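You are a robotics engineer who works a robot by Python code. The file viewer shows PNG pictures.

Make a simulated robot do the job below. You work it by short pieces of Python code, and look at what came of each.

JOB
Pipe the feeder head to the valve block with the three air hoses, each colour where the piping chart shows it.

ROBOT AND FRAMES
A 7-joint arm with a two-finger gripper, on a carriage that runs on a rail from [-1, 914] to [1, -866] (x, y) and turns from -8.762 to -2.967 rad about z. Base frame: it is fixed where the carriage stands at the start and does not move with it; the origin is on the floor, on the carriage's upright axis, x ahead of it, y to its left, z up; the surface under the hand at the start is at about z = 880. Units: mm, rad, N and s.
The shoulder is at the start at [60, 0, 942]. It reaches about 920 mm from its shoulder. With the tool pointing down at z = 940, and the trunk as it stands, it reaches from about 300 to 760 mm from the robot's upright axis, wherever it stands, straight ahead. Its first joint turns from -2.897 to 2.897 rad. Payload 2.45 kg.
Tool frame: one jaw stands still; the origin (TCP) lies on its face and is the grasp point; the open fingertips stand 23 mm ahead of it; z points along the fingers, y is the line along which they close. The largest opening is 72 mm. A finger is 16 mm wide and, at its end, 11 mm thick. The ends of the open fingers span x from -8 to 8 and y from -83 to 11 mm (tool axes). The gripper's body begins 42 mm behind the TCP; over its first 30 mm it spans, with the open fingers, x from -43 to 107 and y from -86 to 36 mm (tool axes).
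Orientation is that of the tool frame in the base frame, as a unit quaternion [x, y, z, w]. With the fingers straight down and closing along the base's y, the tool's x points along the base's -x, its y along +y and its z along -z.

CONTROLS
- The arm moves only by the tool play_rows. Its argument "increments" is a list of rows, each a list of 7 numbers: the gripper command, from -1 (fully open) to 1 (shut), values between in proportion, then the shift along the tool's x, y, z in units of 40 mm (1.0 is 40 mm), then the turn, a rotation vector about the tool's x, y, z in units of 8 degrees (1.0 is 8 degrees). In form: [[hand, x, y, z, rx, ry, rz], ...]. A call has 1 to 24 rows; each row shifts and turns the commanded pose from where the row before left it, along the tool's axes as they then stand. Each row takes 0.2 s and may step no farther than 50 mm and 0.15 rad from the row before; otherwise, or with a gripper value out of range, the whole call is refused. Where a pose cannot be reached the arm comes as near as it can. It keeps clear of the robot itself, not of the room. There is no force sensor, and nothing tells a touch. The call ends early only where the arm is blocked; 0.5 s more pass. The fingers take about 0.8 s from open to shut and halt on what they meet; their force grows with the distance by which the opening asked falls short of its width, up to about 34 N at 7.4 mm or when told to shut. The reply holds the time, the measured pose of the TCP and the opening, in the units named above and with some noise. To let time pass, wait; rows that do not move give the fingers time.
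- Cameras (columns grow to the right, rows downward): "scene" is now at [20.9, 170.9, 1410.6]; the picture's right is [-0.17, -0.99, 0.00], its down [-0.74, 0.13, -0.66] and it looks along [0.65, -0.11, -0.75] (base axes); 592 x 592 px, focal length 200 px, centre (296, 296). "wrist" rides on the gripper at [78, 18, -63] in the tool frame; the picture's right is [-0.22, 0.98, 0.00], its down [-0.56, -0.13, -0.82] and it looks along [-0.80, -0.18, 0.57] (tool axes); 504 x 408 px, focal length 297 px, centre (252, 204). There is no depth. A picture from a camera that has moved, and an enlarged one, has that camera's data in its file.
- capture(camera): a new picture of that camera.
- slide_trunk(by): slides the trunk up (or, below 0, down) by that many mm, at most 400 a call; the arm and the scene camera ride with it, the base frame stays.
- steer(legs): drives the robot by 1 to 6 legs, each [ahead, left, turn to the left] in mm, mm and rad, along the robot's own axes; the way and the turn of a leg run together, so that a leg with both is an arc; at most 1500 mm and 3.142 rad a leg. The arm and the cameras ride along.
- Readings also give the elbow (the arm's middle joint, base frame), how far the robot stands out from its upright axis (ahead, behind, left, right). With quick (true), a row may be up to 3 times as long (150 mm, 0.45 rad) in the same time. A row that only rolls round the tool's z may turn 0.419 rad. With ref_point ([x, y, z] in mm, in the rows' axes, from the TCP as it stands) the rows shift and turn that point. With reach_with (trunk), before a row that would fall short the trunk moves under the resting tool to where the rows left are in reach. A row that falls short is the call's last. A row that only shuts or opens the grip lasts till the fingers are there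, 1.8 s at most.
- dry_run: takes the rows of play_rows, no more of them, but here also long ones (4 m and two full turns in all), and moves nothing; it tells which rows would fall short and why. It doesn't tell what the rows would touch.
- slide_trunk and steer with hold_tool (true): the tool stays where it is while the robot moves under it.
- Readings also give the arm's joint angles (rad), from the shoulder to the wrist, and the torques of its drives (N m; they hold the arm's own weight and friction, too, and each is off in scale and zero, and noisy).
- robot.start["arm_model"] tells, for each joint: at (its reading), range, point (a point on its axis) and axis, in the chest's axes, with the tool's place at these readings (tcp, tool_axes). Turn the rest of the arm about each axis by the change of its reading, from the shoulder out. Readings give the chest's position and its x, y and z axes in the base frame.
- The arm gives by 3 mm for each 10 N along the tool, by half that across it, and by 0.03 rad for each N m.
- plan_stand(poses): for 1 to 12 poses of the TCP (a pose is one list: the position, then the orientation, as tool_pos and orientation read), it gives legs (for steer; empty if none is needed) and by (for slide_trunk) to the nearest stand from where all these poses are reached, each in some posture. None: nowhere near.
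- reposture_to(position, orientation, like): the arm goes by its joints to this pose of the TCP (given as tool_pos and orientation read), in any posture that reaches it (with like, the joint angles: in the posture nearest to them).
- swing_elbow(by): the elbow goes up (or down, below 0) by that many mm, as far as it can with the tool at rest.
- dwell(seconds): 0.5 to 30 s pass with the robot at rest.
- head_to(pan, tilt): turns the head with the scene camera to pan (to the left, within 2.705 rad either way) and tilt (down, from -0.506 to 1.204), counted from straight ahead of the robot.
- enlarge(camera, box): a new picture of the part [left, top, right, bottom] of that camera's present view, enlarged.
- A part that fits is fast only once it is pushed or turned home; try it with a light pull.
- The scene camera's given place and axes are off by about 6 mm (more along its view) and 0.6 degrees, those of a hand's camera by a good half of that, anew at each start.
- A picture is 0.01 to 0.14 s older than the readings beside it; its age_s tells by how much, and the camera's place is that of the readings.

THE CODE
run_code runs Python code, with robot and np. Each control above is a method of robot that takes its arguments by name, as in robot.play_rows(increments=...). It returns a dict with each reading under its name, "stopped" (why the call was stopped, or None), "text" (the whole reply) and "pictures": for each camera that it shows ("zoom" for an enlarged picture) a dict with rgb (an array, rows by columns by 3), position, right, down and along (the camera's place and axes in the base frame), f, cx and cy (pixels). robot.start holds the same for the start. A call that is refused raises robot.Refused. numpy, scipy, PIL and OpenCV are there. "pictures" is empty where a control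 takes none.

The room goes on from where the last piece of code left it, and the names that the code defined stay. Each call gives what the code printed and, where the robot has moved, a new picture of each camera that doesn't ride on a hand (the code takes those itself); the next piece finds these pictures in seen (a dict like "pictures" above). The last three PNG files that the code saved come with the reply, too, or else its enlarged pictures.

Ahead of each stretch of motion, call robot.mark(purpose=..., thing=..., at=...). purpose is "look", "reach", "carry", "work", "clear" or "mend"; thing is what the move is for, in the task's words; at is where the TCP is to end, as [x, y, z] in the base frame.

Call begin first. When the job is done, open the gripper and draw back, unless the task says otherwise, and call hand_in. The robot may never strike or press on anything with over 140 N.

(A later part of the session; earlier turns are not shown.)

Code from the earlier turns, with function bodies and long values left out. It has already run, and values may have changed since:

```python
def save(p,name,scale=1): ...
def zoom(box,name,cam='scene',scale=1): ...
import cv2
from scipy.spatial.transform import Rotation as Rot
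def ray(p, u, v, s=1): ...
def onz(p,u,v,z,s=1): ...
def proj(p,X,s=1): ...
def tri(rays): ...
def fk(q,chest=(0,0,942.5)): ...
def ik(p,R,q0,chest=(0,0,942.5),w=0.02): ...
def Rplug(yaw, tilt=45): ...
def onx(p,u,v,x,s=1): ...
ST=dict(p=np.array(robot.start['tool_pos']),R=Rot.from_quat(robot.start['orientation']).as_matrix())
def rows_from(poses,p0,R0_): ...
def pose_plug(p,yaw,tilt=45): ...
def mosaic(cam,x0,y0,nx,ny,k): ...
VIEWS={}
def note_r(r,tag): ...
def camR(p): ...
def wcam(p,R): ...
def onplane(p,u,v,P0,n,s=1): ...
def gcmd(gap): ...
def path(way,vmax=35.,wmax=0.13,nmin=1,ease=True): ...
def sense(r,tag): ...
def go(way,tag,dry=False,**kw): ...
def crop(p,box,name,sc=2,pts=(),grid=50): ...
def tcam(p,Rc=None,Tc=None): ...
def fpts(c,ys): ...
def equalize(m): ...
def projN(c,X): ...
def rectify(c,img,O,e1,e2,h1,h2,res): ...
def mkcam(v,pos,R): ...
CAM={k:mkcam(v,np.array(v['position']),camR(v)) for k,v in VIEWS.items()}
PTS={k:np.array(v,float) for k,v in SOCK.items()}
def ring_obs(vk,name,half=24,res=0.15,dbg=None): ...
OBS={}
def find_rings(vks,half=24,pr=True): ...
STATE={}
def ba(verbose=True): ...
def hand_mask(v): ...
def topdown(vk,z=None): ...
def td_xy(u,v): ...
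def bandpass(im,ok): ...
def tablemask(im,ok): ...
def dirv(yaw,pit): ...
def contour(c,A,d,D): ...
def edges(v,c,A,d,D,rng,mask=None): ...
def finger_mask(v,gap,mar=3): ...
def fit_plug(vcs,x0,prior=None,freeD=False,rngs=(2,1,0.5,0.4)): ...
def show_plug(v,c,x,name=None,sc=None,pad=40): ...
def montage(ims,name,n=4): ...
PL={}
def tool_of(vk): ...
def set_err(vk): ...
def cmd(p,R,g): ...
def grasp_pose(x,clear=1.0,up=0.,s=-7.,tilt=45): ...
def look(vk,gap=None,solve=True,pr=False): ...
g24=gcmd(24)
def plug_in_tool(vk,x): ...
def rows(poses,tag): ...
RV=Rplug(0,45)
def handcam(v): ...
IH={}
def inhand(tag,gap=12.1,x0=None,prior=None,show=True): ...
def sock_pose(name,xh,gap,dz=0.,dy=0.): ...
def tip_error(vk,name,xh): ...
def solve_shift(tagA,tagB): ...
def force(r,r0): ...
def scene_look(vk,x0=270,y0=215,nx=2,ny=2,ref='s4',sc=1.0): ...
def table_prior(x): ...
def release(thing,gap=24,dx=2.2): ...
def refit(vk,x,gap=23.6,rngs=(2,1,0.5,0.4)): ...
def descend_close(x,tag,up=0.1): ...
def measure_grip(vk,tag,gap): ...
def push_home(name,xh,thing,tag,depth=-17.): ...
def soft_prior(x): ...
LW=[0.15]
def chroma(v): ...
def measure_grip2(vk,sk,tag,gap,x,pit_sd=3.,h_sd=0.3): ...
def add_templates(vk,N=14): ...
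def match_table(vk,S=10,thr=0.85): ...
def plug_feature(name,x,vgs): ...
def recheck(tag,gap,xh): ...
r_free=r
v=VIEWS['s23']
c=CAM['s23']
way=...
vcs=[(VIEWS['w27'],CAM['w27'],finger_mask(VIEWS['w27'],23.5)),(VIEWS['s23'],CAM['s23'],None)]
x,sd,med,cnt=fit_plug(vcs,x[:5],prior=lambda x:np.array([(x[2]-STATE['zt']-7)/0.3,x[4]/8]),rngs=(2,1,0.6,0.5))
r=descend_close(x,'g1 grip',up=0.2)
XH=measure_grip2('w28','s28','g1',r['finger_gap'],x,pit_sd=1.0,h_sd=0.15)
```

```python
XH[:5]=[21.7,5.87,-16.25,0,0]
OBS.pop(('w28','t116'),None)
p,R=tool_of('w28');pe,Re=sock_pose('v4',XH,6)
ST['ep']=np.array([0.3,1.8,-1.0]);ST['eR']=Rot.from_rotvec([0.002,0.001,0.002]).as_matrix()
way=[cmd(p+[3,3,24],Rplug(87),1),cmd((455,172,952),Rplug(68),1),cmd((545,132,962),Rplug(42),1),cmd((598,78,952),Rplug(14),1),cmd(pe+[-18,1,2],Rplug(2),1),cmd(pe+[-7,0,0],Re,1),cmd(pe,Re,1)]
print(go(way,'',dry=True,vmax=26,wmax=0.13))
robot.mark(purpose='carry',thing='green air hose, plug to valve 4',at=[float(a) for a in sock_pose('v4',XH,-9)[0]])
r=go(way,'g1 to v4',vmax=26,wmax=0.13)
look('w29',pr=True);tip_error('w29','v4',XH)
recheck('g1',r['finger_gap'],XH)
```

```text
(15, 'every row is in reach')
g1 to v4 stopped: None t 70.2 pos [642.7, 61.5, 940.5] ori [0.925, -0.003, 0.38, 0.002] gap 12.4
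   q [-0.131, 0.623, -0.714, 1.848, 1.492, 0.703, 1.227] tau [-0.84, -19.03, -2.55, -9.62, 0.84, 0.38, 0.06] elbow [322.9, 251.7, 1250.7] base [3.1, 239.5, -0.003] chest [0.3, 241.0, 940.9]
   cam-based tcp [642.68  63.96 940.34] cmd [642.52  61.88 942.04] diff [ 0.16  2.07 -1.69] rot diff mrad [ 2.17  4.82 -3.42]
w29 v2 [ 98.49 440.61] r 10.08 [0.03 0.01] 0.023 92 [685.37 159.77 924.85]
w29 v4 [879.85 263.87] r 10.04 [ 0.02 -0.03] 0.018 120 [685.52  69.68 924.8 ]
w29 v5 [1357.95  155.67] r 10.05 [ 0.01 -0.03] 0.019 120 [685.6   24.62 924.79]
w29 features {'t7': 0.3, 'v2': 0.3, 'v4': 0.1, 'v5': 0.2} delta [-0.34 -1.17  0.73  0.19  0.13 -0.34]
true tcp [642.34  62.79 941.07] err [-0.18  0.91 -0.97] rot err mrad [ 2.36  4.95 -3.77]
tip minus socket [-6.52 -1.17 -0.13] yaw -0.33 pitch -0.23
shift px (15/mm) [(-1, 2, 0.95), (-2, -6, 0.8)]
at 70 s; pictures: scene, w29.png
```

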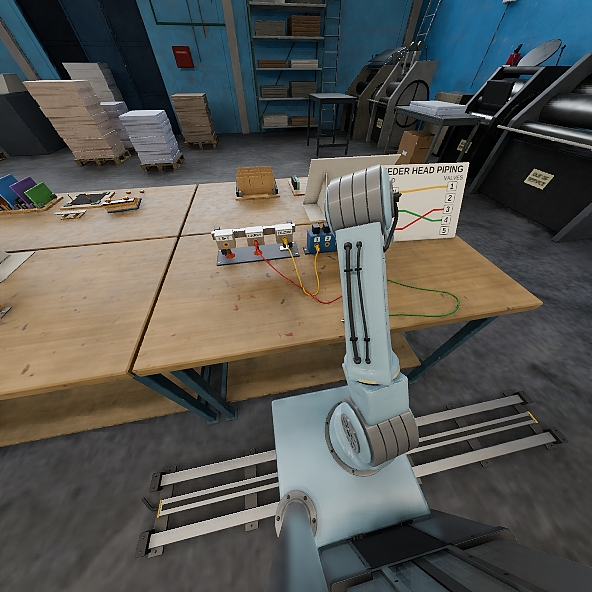

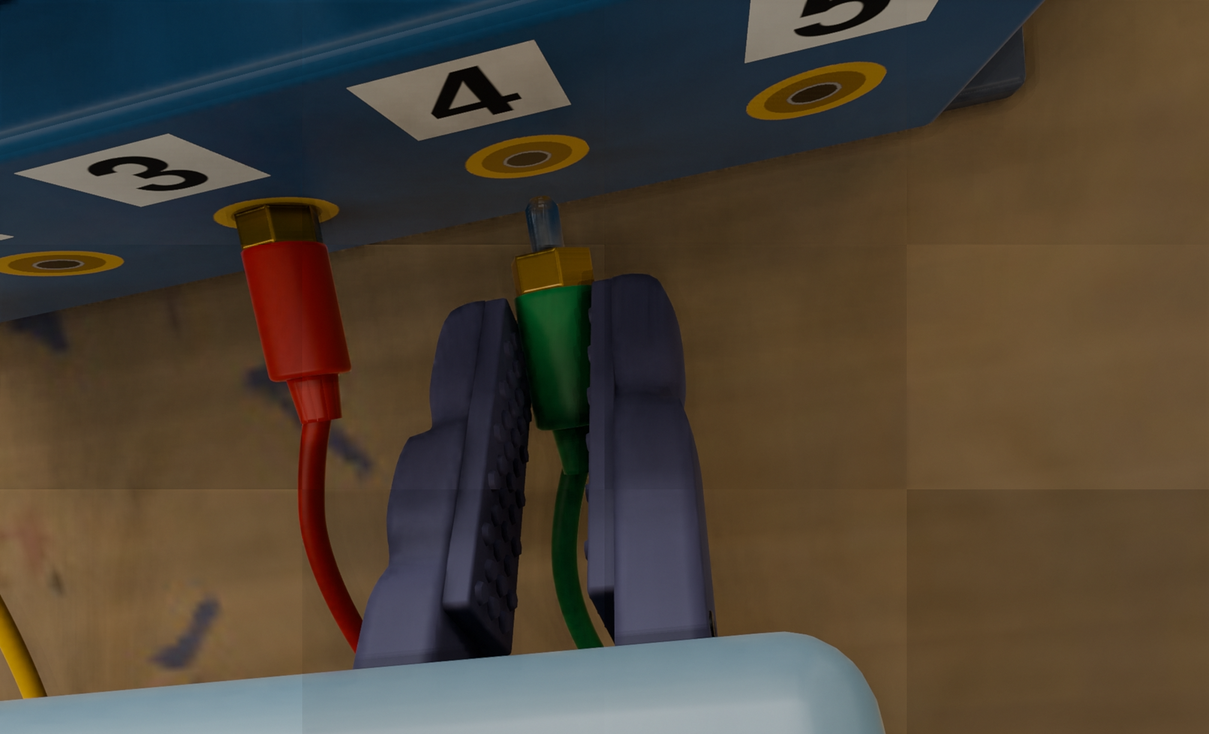

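```python
r_free=r
r=push_home('v4',XH,'green air hose, push plug home in valve 4','g1 push');force(r,r_free)
look('w30');tip_error('w30','v4',XH)
zoom([170,70,275,155],'a.png','wrist',2);
```

```text
g1 push stopped: None t 71.7 pos [658.7, 64.0, 941.4] ori [0.926, 0.003, 0.378, 0.001] gap 12.4
   q [-0.124, 0.654, -0.707, 1.787, 1.443, 0.71, 1.288] tau [-3.27, -20.33, -1.87, -20.35, 3.29, 0.83, 0.12] elbow [331.3, 250.3, 1243.7] base [3.1, 239.5, -0.003] chest [-1.5, 242.1, 942.2]
   cam-based tcp [659.45  64.13 940.72] cmd [666.01  62.88 942.02] diff [-6.57  1.26 -1.3 ] rot diff mrad [-1.51 13.09  2.11]
force by the hand about [27.96 -4.12  1.99]
w30 features {'t7': 0.3, 'v2': 0.1, 'v5': 0.1} delta [-1.05 -0.65  0.56 -0.03 -0.18 -0.45]
true tcp [658.4   63.49 941.28] err [-7.62  0.61 -0.74] rot err mrad [-1.54 12.91  1.66]
tip minus socket [ 9.34 -0.16 -0.11] yaw 0.31 pitch -0.46
at 72 s; pictures: scene, w30.png, a.png
```

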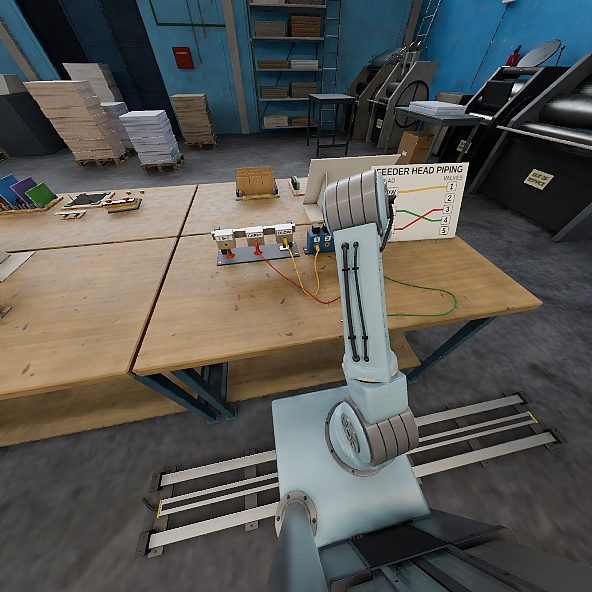

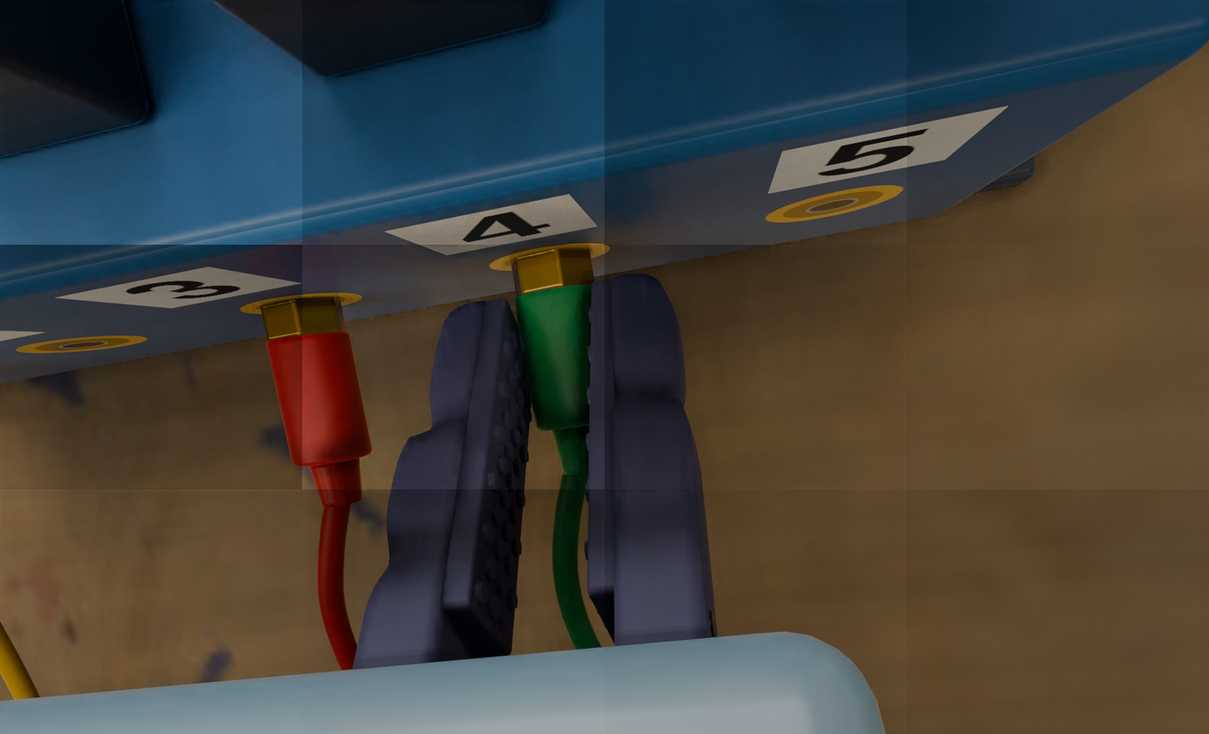

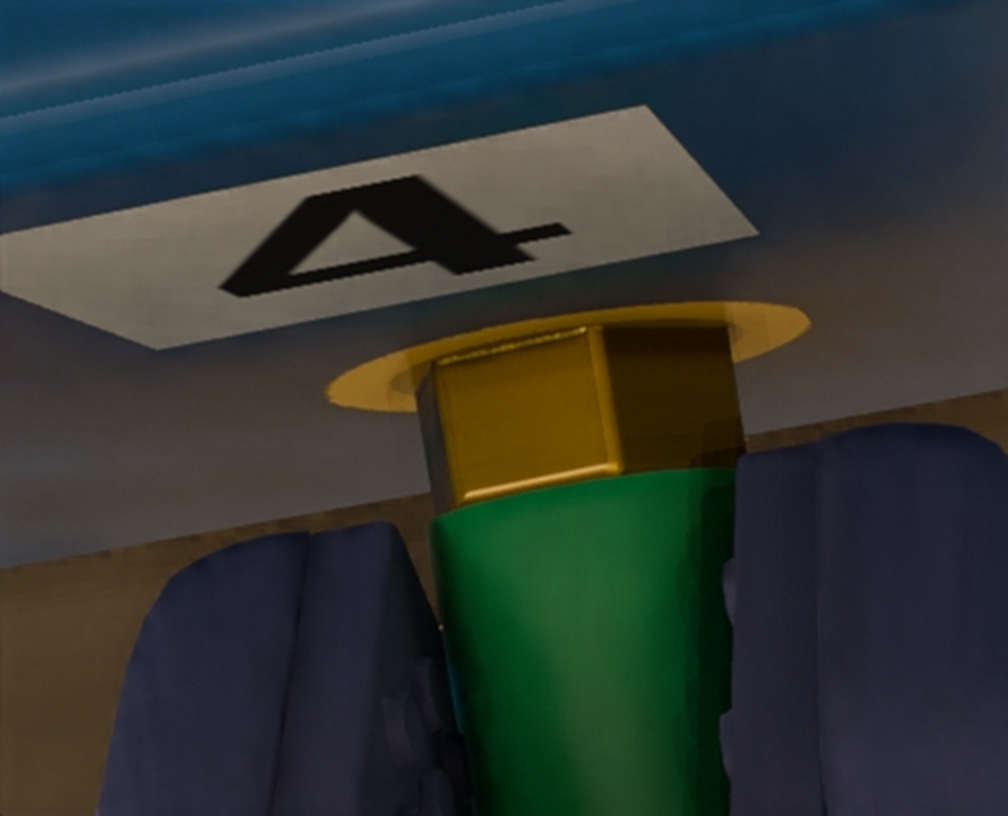

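```python
robot.mark(purpose='work',thing='green air hose, light pull on the plug in valve 4',at=[658,63,941])
r=go([(ST['p']+[-9.8,0,0],ST['R'],1)],'g1 pull',vmax=5);force(r,r_free)
look('w31');tip_error('w31','v4',XH)
zoom([170,70,275,155],'a.png','wrist',1);
scene_look('s31',280,250,2,1,sc=1.5)
```

```text
g1 pull stopped: None t 72.5 pos [658.4, 64.2, 941.0] ori [0.923, 0.002, 0.385, 0.002] gap 12.4
   q [-0.124, 0.649, -0.703, 1.801, 1.484, 0.703, 1.251] tau [-2.37, -19.74, -1.79, -9.16, 0.48, 0.66, 0.06] elbow [330.1, 248.7, 1249.1] base [3.1, 239.5, -0.003] chest [-0.6, 241.6, 940.5]
   cam-based tcp [657.78  62.46 940.95] cmd [656.21  62.88 942.02] diff [ 1.57 -0.42 -1.07] rot diff mrad [-2.9  -0.24 -4.06]
force by the hand about [-3.35  2.84  1.12]
w31 features {'t7': 0.3, 'v2': 0.2, 'v5': 0.2} delta [ 0.39  1.16 -0.04  0.18  0.18  0.94]
true tcp [658.09  63.62 940.91] err [ 1.87  0.75 -1.11] rot err mrad [-2.69 -0.15 -3.28]
tip minus socket [ 9.29 -0.16  0.04] yaw 0.03 pitch 0.29
s31 features 17 [-0.06  0.01  0.11 -0.03 -0.02 -0.03]
at 75 s; pictures: scene, w31.png, a.png, s31.png
```

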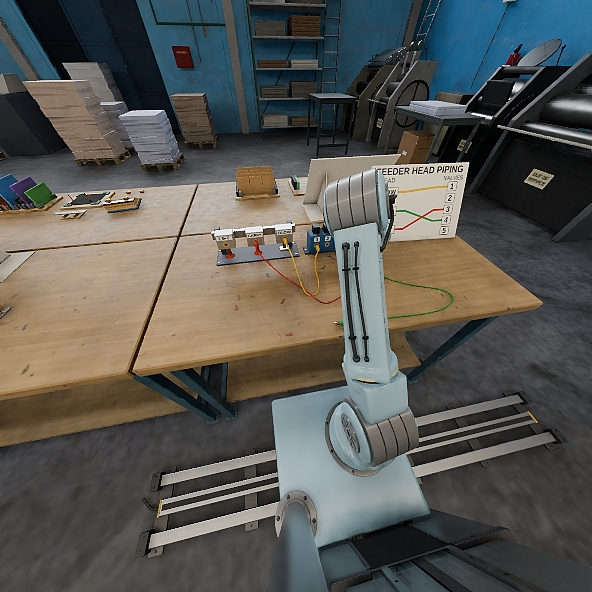

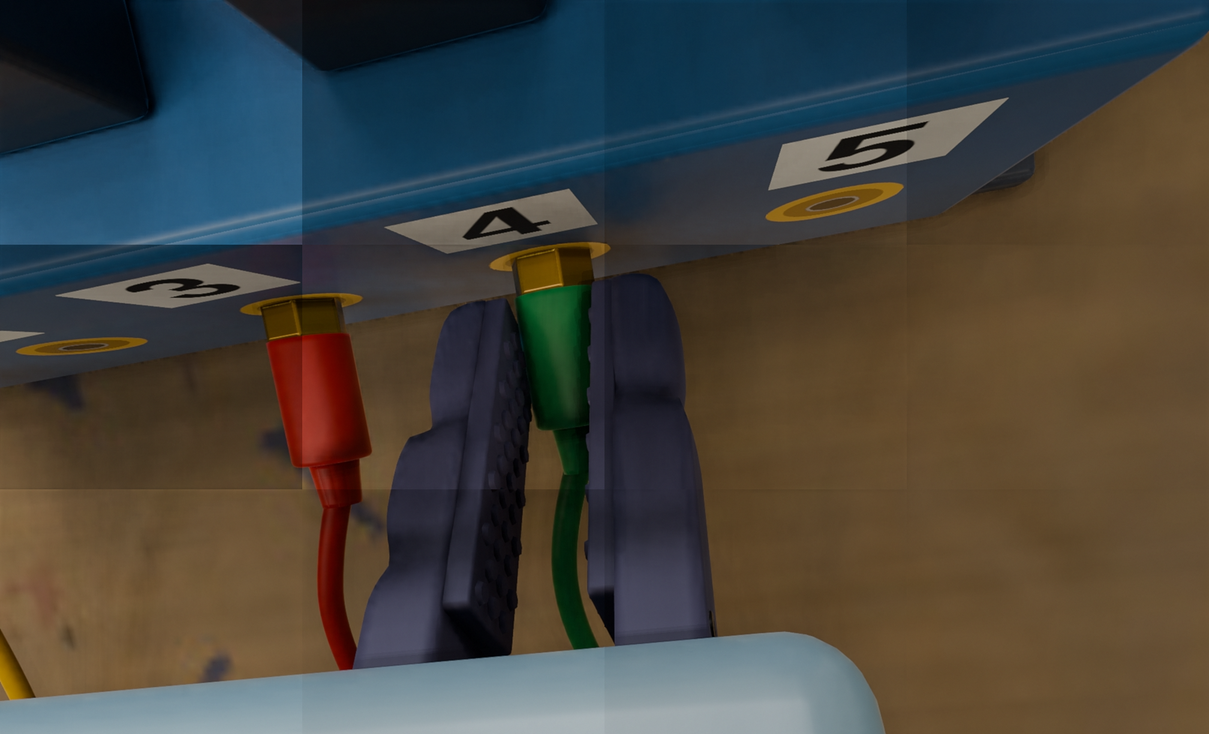

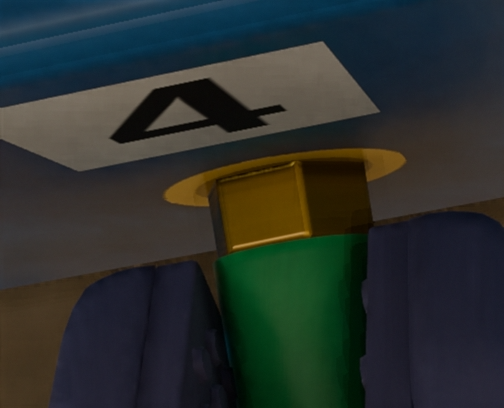

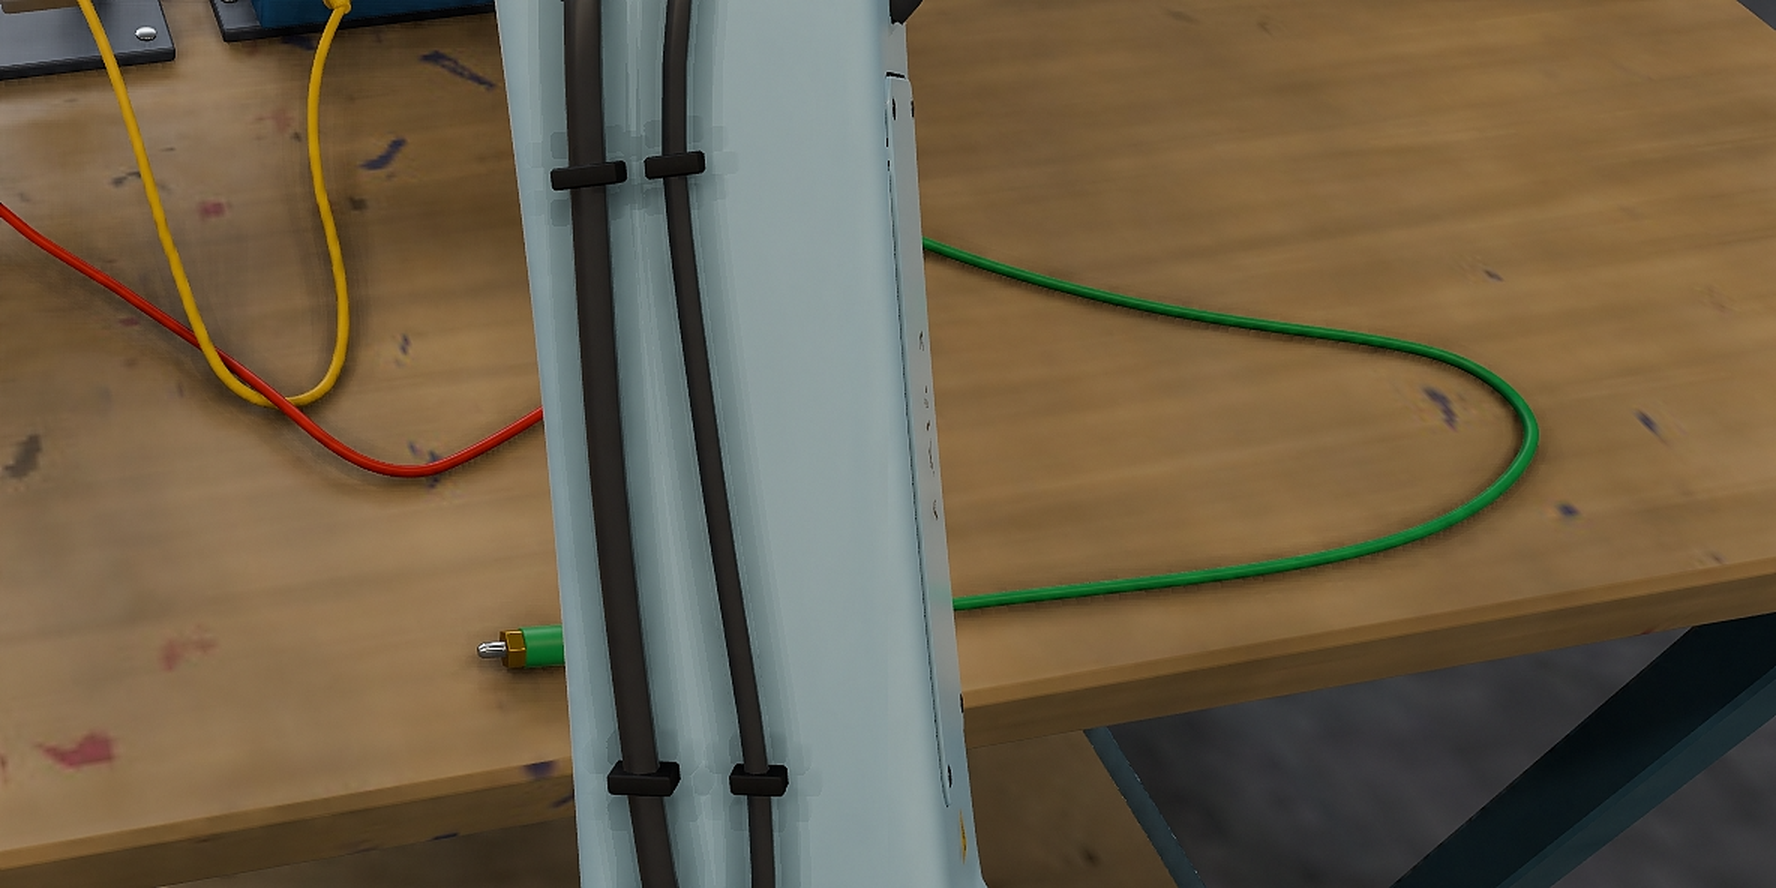

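```python
v=VIEWS['s31'];c=CAM['s31']
v2=mosaic('scene',280,250,2,1,6);print('change',np.abs(cv2.GaussianBlur(v2['rgb'][400:470,300:380].astype(np.float32)-v['rgb'][400:470,300:380],(0,0),1.5)).max())
v2['cam']='scene'
A=onz(c,524,648,STATE['zt']+7,1.5);m=np.ones(v['rgb'].shape[:2],np.uint8);m[:,372:]=0
x,sd,med,cnt=fit_plug([(v2,c,m)],list(A)+[88,0],prior=table_prior,rngs=(3,2,1.5,1,1));print(x[:5],sd[:5],med,cnt);PL['g2']=x
release('green air hose, plug in valve 4',gap=19,dx=1.9)
ST['ep']=np.array([0.2,1.5,0.]);ST['eR']=Rot.from_rotvec([0.002,0.002,-0.002]).as_matrix()
way=[(ST['p']+[-14,0,18],ST['R'],gcmd(19)),cmd((490,125,985),Rplug(45),g24),cmd(*grasp_pose(x,12,55),g24),cmd(*grasp_pose(x,3.5,18),g24)]
print(go(way,'',dry=True,vmax=33,wmax=0.14))
robot.mark(purpose='reach',thing='green air hose, second plug',at=[float(a) for a in grasp_pose(x)[0]])
r=go(way,'to g2',vmax=33,wmax=0.14)
look('w32');add_templates('w32');scene_look('s32',290,250,1,1,sc=1.7);print(match_table('s23'),match_table('s1'),match_table('s0'))
```

```text
change 1.3188033
[330.18 220.92 886.84  85.35  -0.02] [0.1  0.11 0.1  0.57 0.3 ] 0.32705629523841595 [39]
release None 18.4 [654.6, 60.0, 953.5]
(14, 'every row is in reach')
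to g2 stopped: None t 79.6 pos [338.1, 197.1, 921.2] ori [0.679, 0.626, 0.281, -0.261] gap 23.6
   q [0.206, 0.284, -0.422, 2.424, 0.469, 1.36, -0.014] tau [-0.99, -11.53, 0.05, -6.64, 0.3, 0.71, 0.12] elbow [200.2, 197.0, 1322.2] base [3.1, 239.5, -0.003] chest [-1.0, 241.8, 940.5]
   cam-based tcp [337.03 196.12 921.34] cmd [338.59 195.73 920.75] diff [-1.56  0.38  0.59] rot diff mrad [3.79 4.96 0.76]
w32 features {'t121': 0.9, 't126': 0.6, 't58': 1.0} delta [ 0.62  0.68 -0.01  0.1  -0.15  0.16]
true tcp [337.64 196.79 921.33] err [-0.94  1.06  0.58] rot err mrad [3.89 4.81 0.92]
s32 features 18 [0.25 0.05 0.08 0.16 0.09 0.03]
23 10 71
at 80 s; pictures: scene, w32.png, s32.png
```

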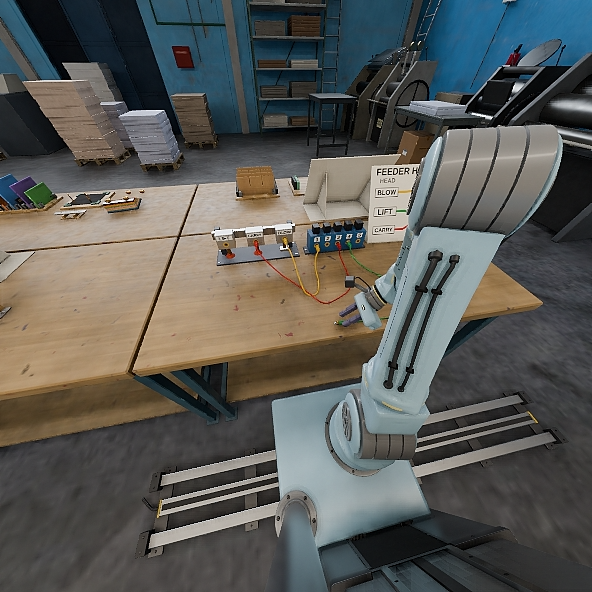

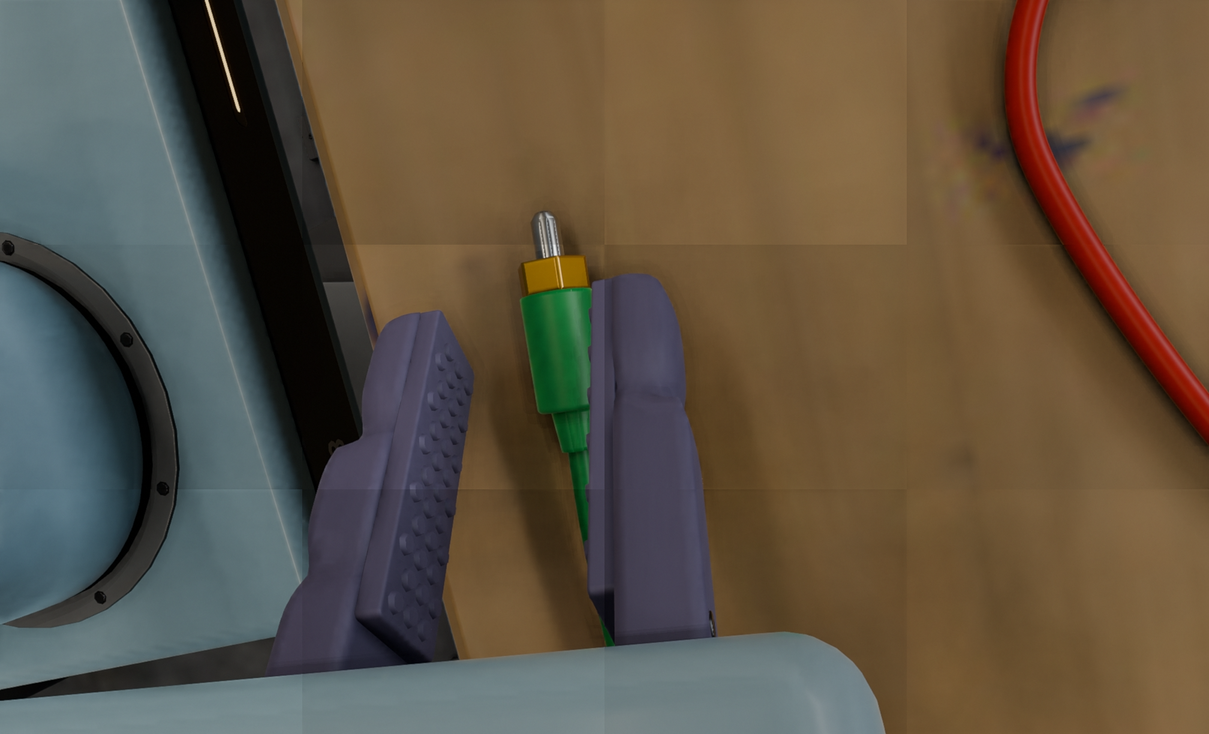

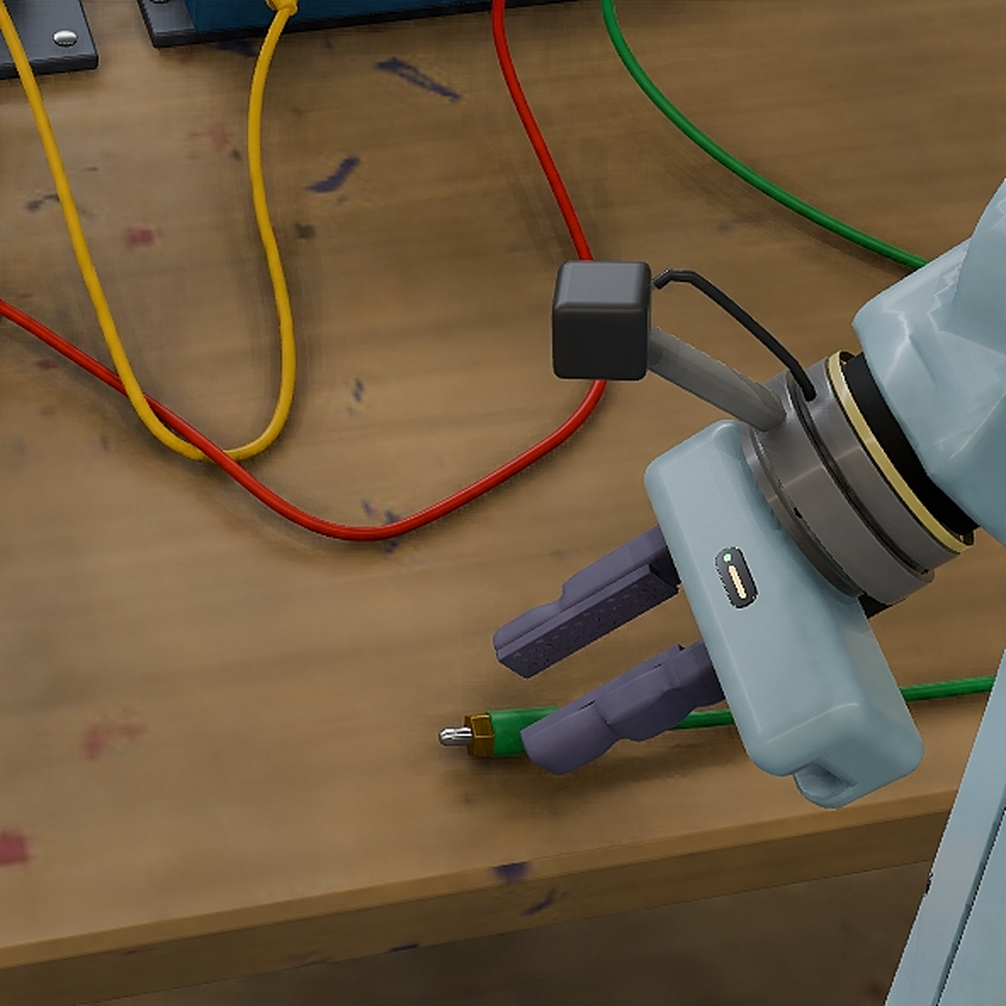

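```python
ms=np.ones(VIEWS['s32']['rgb'].shape[:2],np.uint8);ms[:,304:]=0
vcs=[(VIEWS['w32'],CAM['w32'],finger_mask(VIEWS['w32'],23.5)),(VIEWS['s32'],CAM['s32'],ms)]
x,sd,med,cnt=fit_plug(vcs,x[:5],prior=lambda x:np.array([(x[2]-STATE['zt']-7)/0.15,x[4]/1]),rngs=(2,1,0.6,0.5));print(x[:5],x[2]-STATE['zt'],sd[:5],med,cnt)
assert med<1.2 and np.linalg.norm(x[:2]-PL['g2'][:2])<4
x[4]=0;x[2]=STATE['zt']+7
r=descend_close(x,'g2 grip',up=0.2)
look('w33');scene_look('s33',290,250,1,1,sc=1.7)
XH=measure_grip2('w33','s33','g2',r['finger_gap'],x,pit_sd=1.0,h_sd=0.15)
```

```text
[329.64 221.24 887.2   84.3   -0.26] 7.384252572760829 [0.04 0.06 0.12 0.2  0.48] 0.9330597368224194 [35, 35]
g2 grip stopped: None t 81.4 pos [335.9, 199.4, 902.3] ori [0.687, 0.619, 0.285, -0.253] gap 12.4
   q [0.213, 0.325, -0.421, 2.463, 0.548, 1.299, -0.065] tau [-0.18, -11.75, -0.14, -5.38, 0.37, 0.74, 0.04] elbow [215.4, 192.1, 1315.2] base [3.1, 239.5, -0.003] chest [-0.8, 241.8, 940.5]
   cam-based tcp [334.23 199.52 902.86] cmd [336.07 196.61 902.35] diff [-1.84  2.91  0.51] rot diff mrad [ 1.24  1.6  -1.84]
w33 features {'t120': 1.2, 't121': 0.3, 't128': 1.3, 't136': 0.7, 't138': 3.5} delta [-0.05 -1.08  0.95  0.05 -0.01 -0.08]
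true tcp [334.18 198.44 903.81] err [-1.89  1.83  1.46] rot err mrad [ 1.29  1.59 -1.92]
s33 features 19 [-0.23  0.14  0.17  0.11  0.04 -0.03]
corner height 2.058747040725166 zt 879.8113583769982
g2 in hand [ 21.74   6.55 -15.12   0.89   1.36] sd [0.04 0.08 0.14 0.23 0.35] 0.34 [16, 30] tip [ 36.73   6.78 -14.76] height 8.81088799183749
at 81 s; pictures: scene, w33.png, s33.png, ih.png
```

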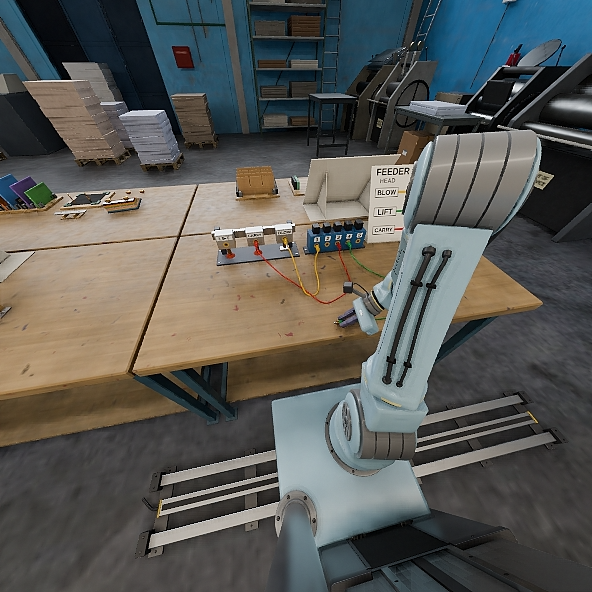

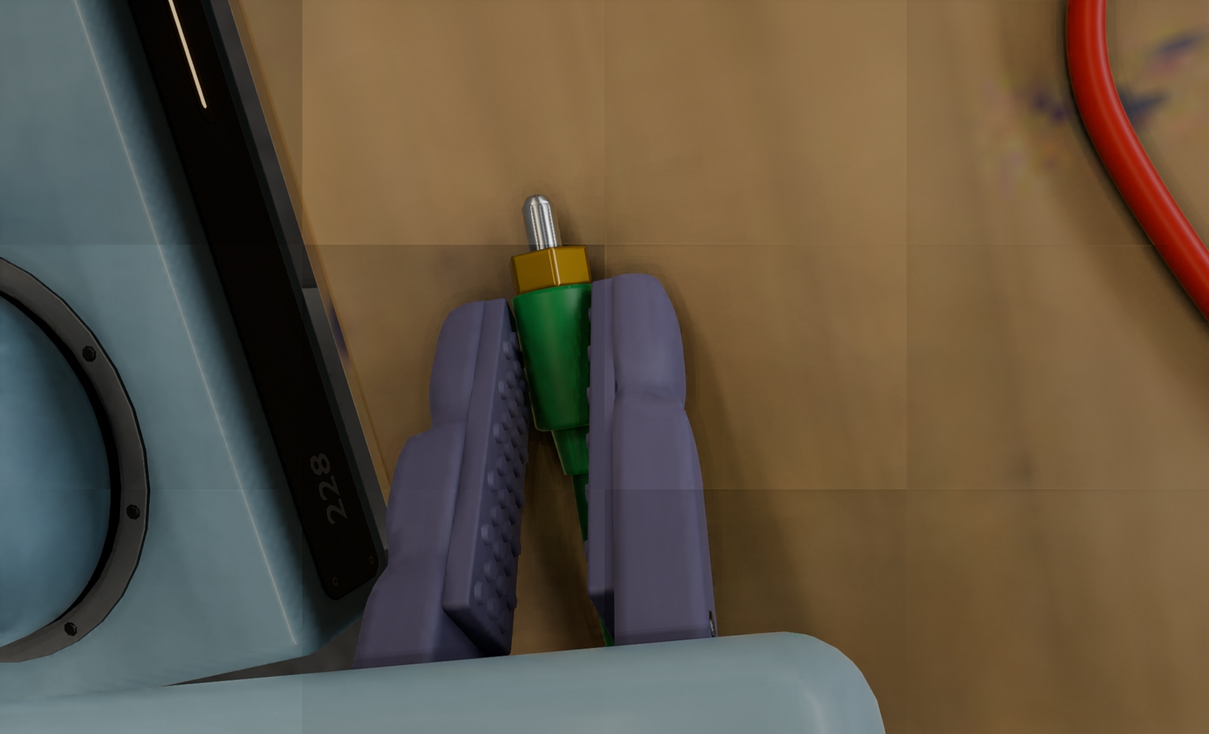

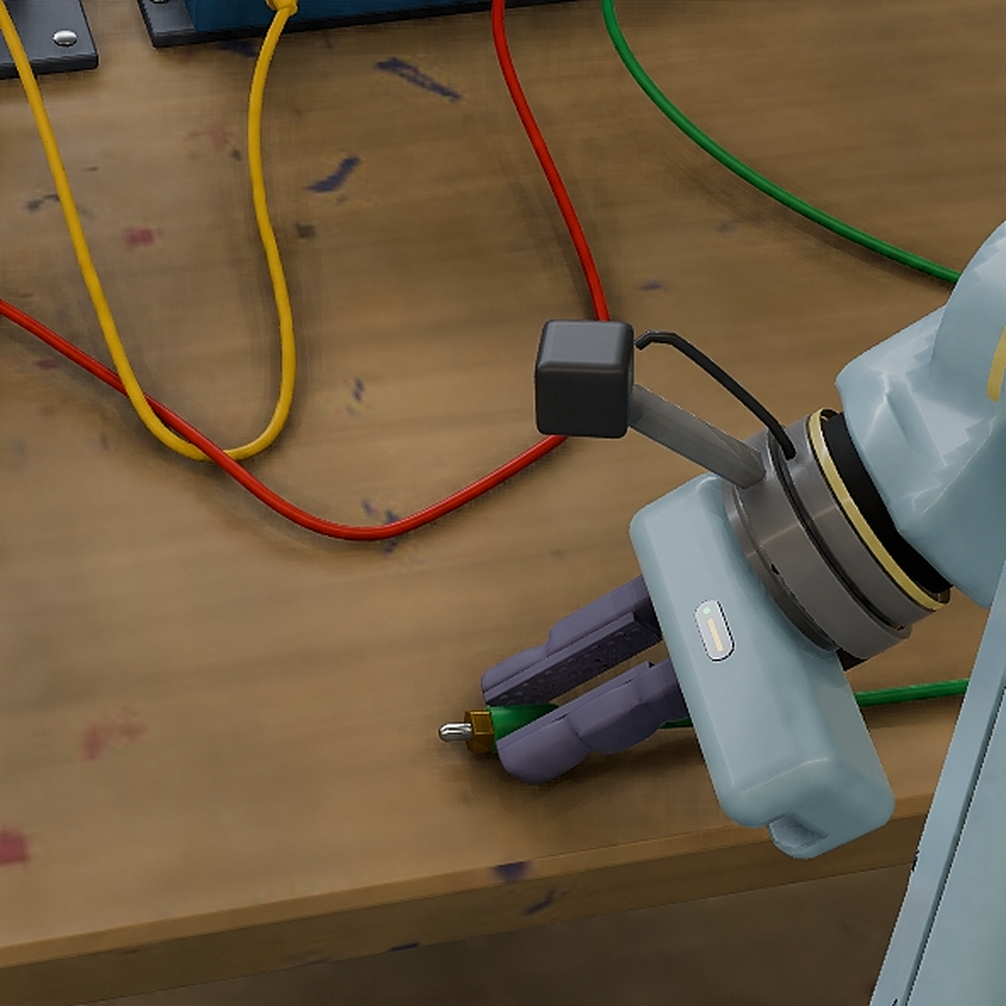

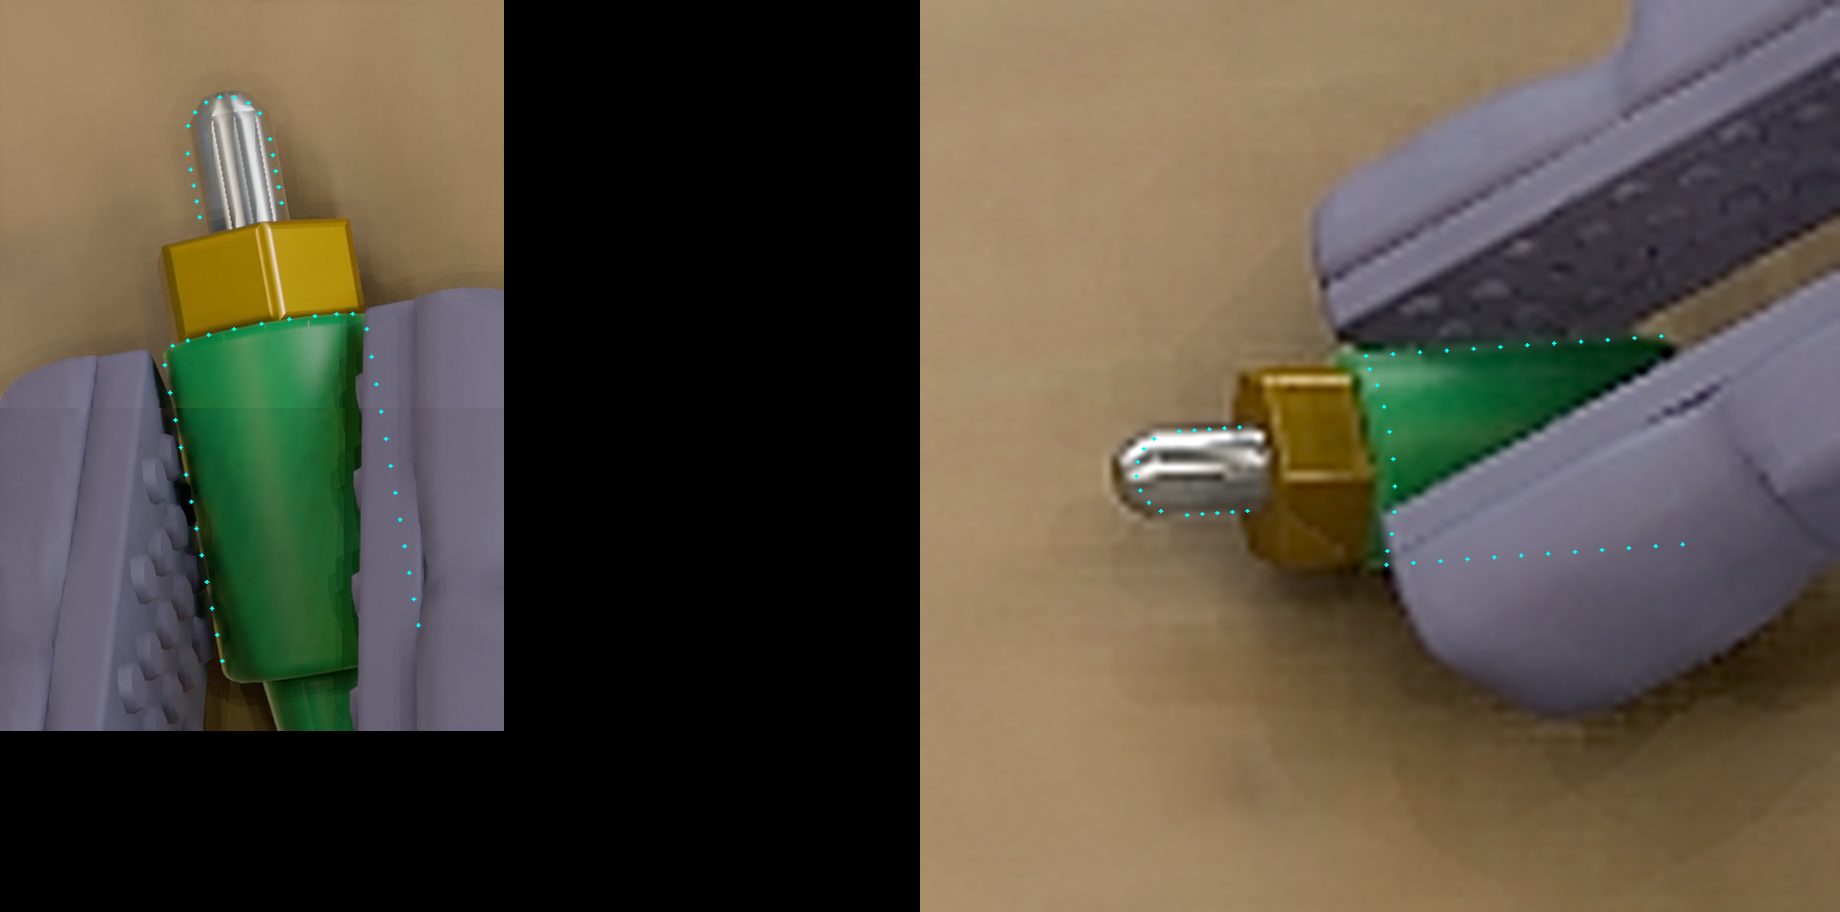

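```python
ms=np.ones(VIEWS['s33']['rgb'].shape[:2],np.uint8)
hull=np.array([(495,742),(560,700),(700,700),(700,800),(500,800)])/1.7;cv2.fillPoly(ms,[hull.astype(np.int32)],0)
xw,sd,med,cnt=fit_plug([(VIEWS['s33'],CAM['s33'],ms)],x[:5],prior=lambda y:np.array([(y[2]-STATE['zt']-7)/0.05,y[4]/0.2,(y[3]-x[3])/0.5]),rngs=(2,1.5,1,1));print(xw[:5],sd[:5],med,cnt)
PTS['g2B']=xw[:3].copy();OBS[('s33','g2B')]=(proj(CAM['s33'],xw[:3]),0.3)
vi=IH['g2'][0];xf,sd,med,cnt=fit_plug([(vi,handcam(vi),finger_mask(vi,12.4,2))],[21.6,6.3,-15.6,0,0],prior=lambda y:np.array([(y[2]+15.6)/0.05,y[4]/0.1]),rngs=(1,0.6,0.4,0.3));print(xf[:5],sd[:5],med,cnt)
OBS[('w33','g2B')]=(proj(handcam(VIEWS['w33']),xf[:3]),0.7)
OBS.pop(('w33','t138'),None)
ba(False);print({n:round(float(e),1) for (k,n),e in STATE['res'].items() if k=='w33'},PTS['g2B'],PTS['g2B'][2]-STATE['zt']);set_err('w33')
p,R=tool_of('w33');print('A in hand',RV@R.T@(PTS['g2B']-p),'by table',STATE['zt']+7-p[2])
# apparent size against the first green plug: front rim to rear rim
def rim(tag):
    v=IH[tag][0];ch=chroma(v);out=[]
    for u0,u1,v0,v1 in ((240,290,300,345),(235,260,660,700)):
        g=np.linalg.norm(np.gradient(ch[v0:v1,u0:u1],axis=0),axis=2);g=np.clip(g-0.5*g.max(0),0,None);out.append(((g*np.arange(v0,v1)[:,None]).sum(0)/g.sum(0)).mean())
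    return out
for t in ('g1','g2'): a=rim(t);print(t,a,a[1]-a[0])
montage([crop(IH[t][0],(120,60,420,720),None,1.5,grid=20) for t in ('g1','g2')],'a.png',2)
```

```text
[331.31 221.09 886.81  84.27  -0.  ] [0.1  0.12 0.05 0.35 0.2 ] 0.5264187321925141 [34]
[ 21.67   6.59 -15.6    1.34   0.02] [0.02 0.11 0.05 0.29 0.1 ] 0.23646725676395614 [12]
{'g2B': 0.8, 't120': 1.9, 't121': 0.8, 't128': 1.9, 't136': 0.9} [330.28 220.89 888.04] 8.191736874218122
true tcp [334.4  198.75 903.05] err [-1.67  2.14  0.7 ] rot err mrad [ 1.09  1.74 -2.39]
A in hand [ 21.64   6.42 -14.93] by table -16.199080395649958
g1 [np.float64(323.665312471609), np.float64(679.5385977370177)] 355.87328526540864
g2 [np.float64(323.0060816168994), np.float64(682.1086153283234)] 359.102533711424
at 81 s; pictures: a.png
```

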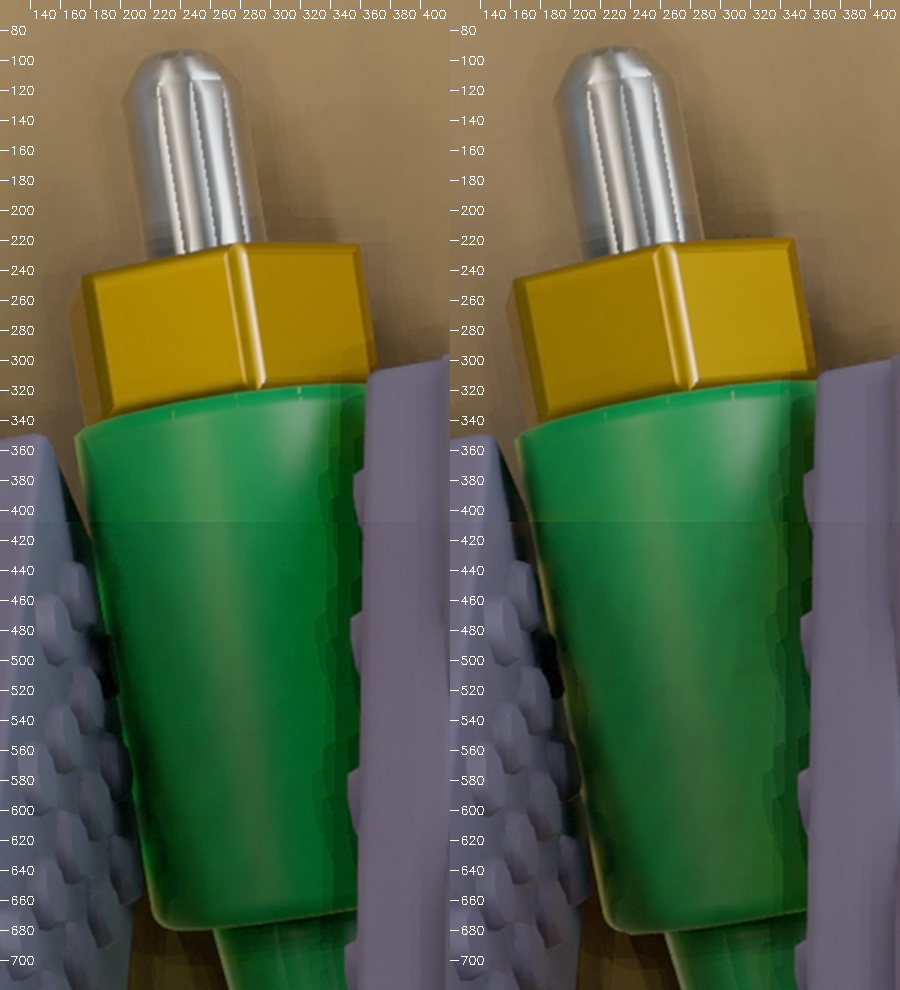

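```python
for k in (('s33','g2B'),('w33','g2B')): OBS.pop(k,None)
XH[:5]=[21.65,6.45,-15.3,0,0]
p,R=tool_of('w33');pe,Re=sock_pose('LIFT',XH,6)
ST['ep']=np.array([0.3,1.5,-0.8]);ST['eR']=Rot.from_rotvec([0.001,0.001,0.002]).as_matrix()
way=[cmd(p+[4,6,24],Rplug(83),1),cmd((395,330,965),Rplug(68),1),cmd((490,470,985),Rplug(40),1),cmd((580,538,988),Rplug(12),1),cmd(pe+[-22,-1,1],Rplug(2),1),cmd(pe+[-8,0,0],Re,1),cmd(pe,Re,1)]
print(go(way,'',dry=True,vmax=30,wmax=0.13))
robot.mark(purpose='carry',thing='green air hose, plug to LIFT',at=[float(a) for a in sock_pose('LIFT',XH,-9)[0]])
r=go(way,'g2 to LIFT',vmax=30,wmax=0.13)
look('w34',pr=True);tip_error('w34','LIFT',XH)
recheck('g2',r['finger_gap'],XH)
```

```text
(19, 'every row is in reach')
g2 to LIFT stopped: None t 85.7 pos [644.4, 548.4, 988.1] ori [0.923, -0.002, 0.384, 0.0] gap 12.4
   q [-0.592, 0.586, -0.003, 1.559, 2.33, -0.581, 1.492] tau [-0.62, -21.19, -0.07, -11.57, -0.4, 0.33, 0.03] elbow [271.6, 385.8, 1257.5] base [3.1, 239.5, -0.003] chest [-0.9, 241.9, 940.9]
   cam-based tcp [643.83 548.63 987.6 ] cmd [642.05 546.84 988.  ] diff [ 1.79  1.79 -0.4 ] rot diff mrad [ 2.4  -1.52  0.94]
w34 LIFT [880.92 288.69] r 9.91 [ 0.04 -0.04] 0.024 120 [684.74 554.99 971.95]
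w34 features {'LIFT': 0.2, 't15': 0.3, 't19': 0.6, 't29': 0.3} delta [ 0.22 -0.87 -0.5   0.44  0.16 -0.3 ]
true tcp [643.97 547.76 987.1 ] err [ 1.92  0.91 -0.9 ] rot err mrad [ 2.78 -1.5   0.85]
tip minus socket [-4.09 -0.72 -0.05] yaw -0.07 pitch 0.14
shift px (15/mm) [(0, 0, 0.95), (-5, -15, 0.76)]
at 86 s; pictures: scene, w34.png
```

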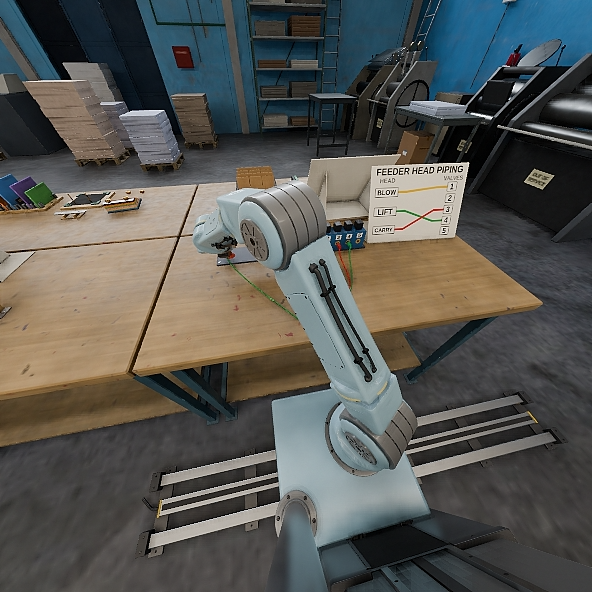

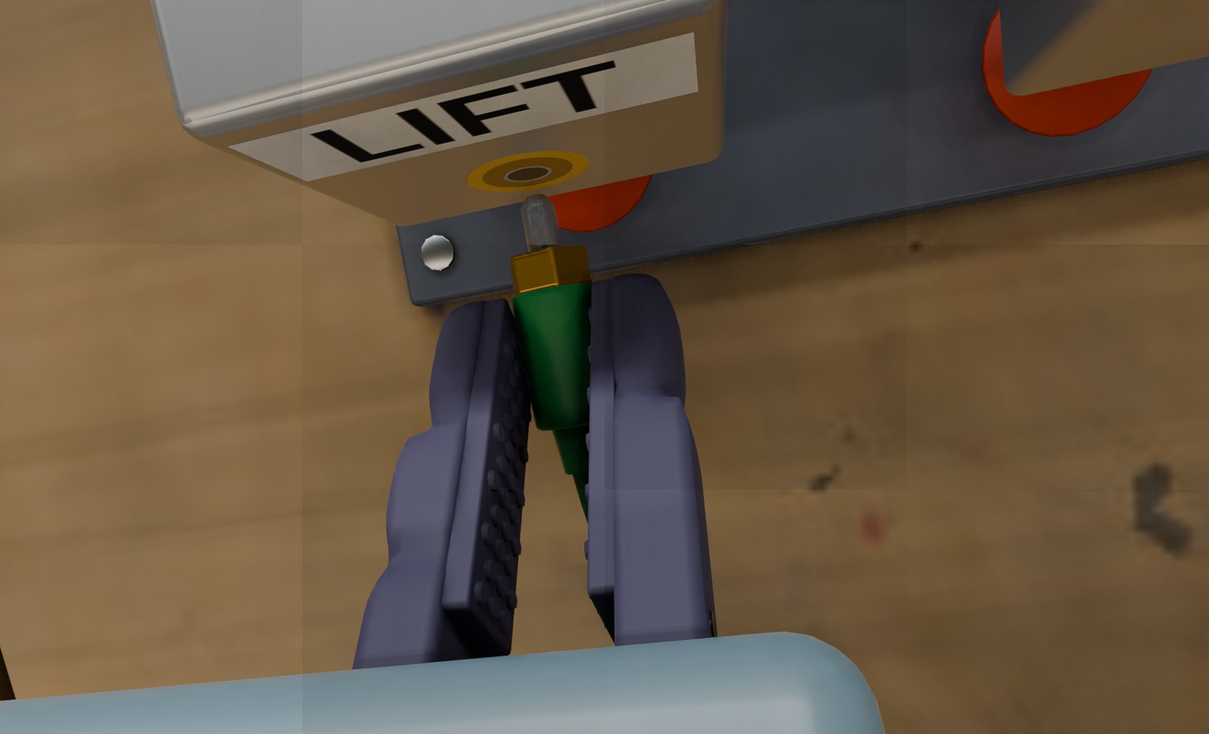

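```python
r_free=r
r=push_home('LIFT',XH,'green air hose, push plug home in LIFT','g2 push');force(r,r_free)
look('w35');tip_error('w35','LIFT',XH)
zoom([170,70,275,155],'a.png','wrist',2);
```

```text
g2 push stopped: None t 87.4 pos [658.5, 546.8, 986.8] ori [0.927, -0.001, 0.374, 0.003] gap 12.4
   q [-0.55, 0.62, 0.042, 1.489, 2.391, -0.627, 1.424] tau [3.13, -22.61, -1.92, -21.01, -2.35, 1.21, 0.13] elbow [289.2, 383.9, 1249.4] base [3.1, 239.5, -0.003] chest [-0.6, 240.7, 942.2]
   cam-based tcp [658.57 548.19 986.84] cmd [663.19 547.58 988.16] diff [-4.62  0.61 -1.32] rot diff mrad [-0.47 15.97 -1.82]
force by the hand about [23.25  5.35  4.08]
w35 features {'t15': 0.4, 't19': 0.6, 't29': 0.2} delta [-0.43  0.47  0.18  0.12  0.11  0.21]
true tcp [658.14 548.65 987.02] err [-5.05  1.07 -1.13] rot err mrad [-0.36 16.09 -1.61]
tip minus socket [ 9.76  0.14 -0.92] yaw -0.14 pitch -1.01
at 87 s; pictures: scene, w35.png, a.png
```

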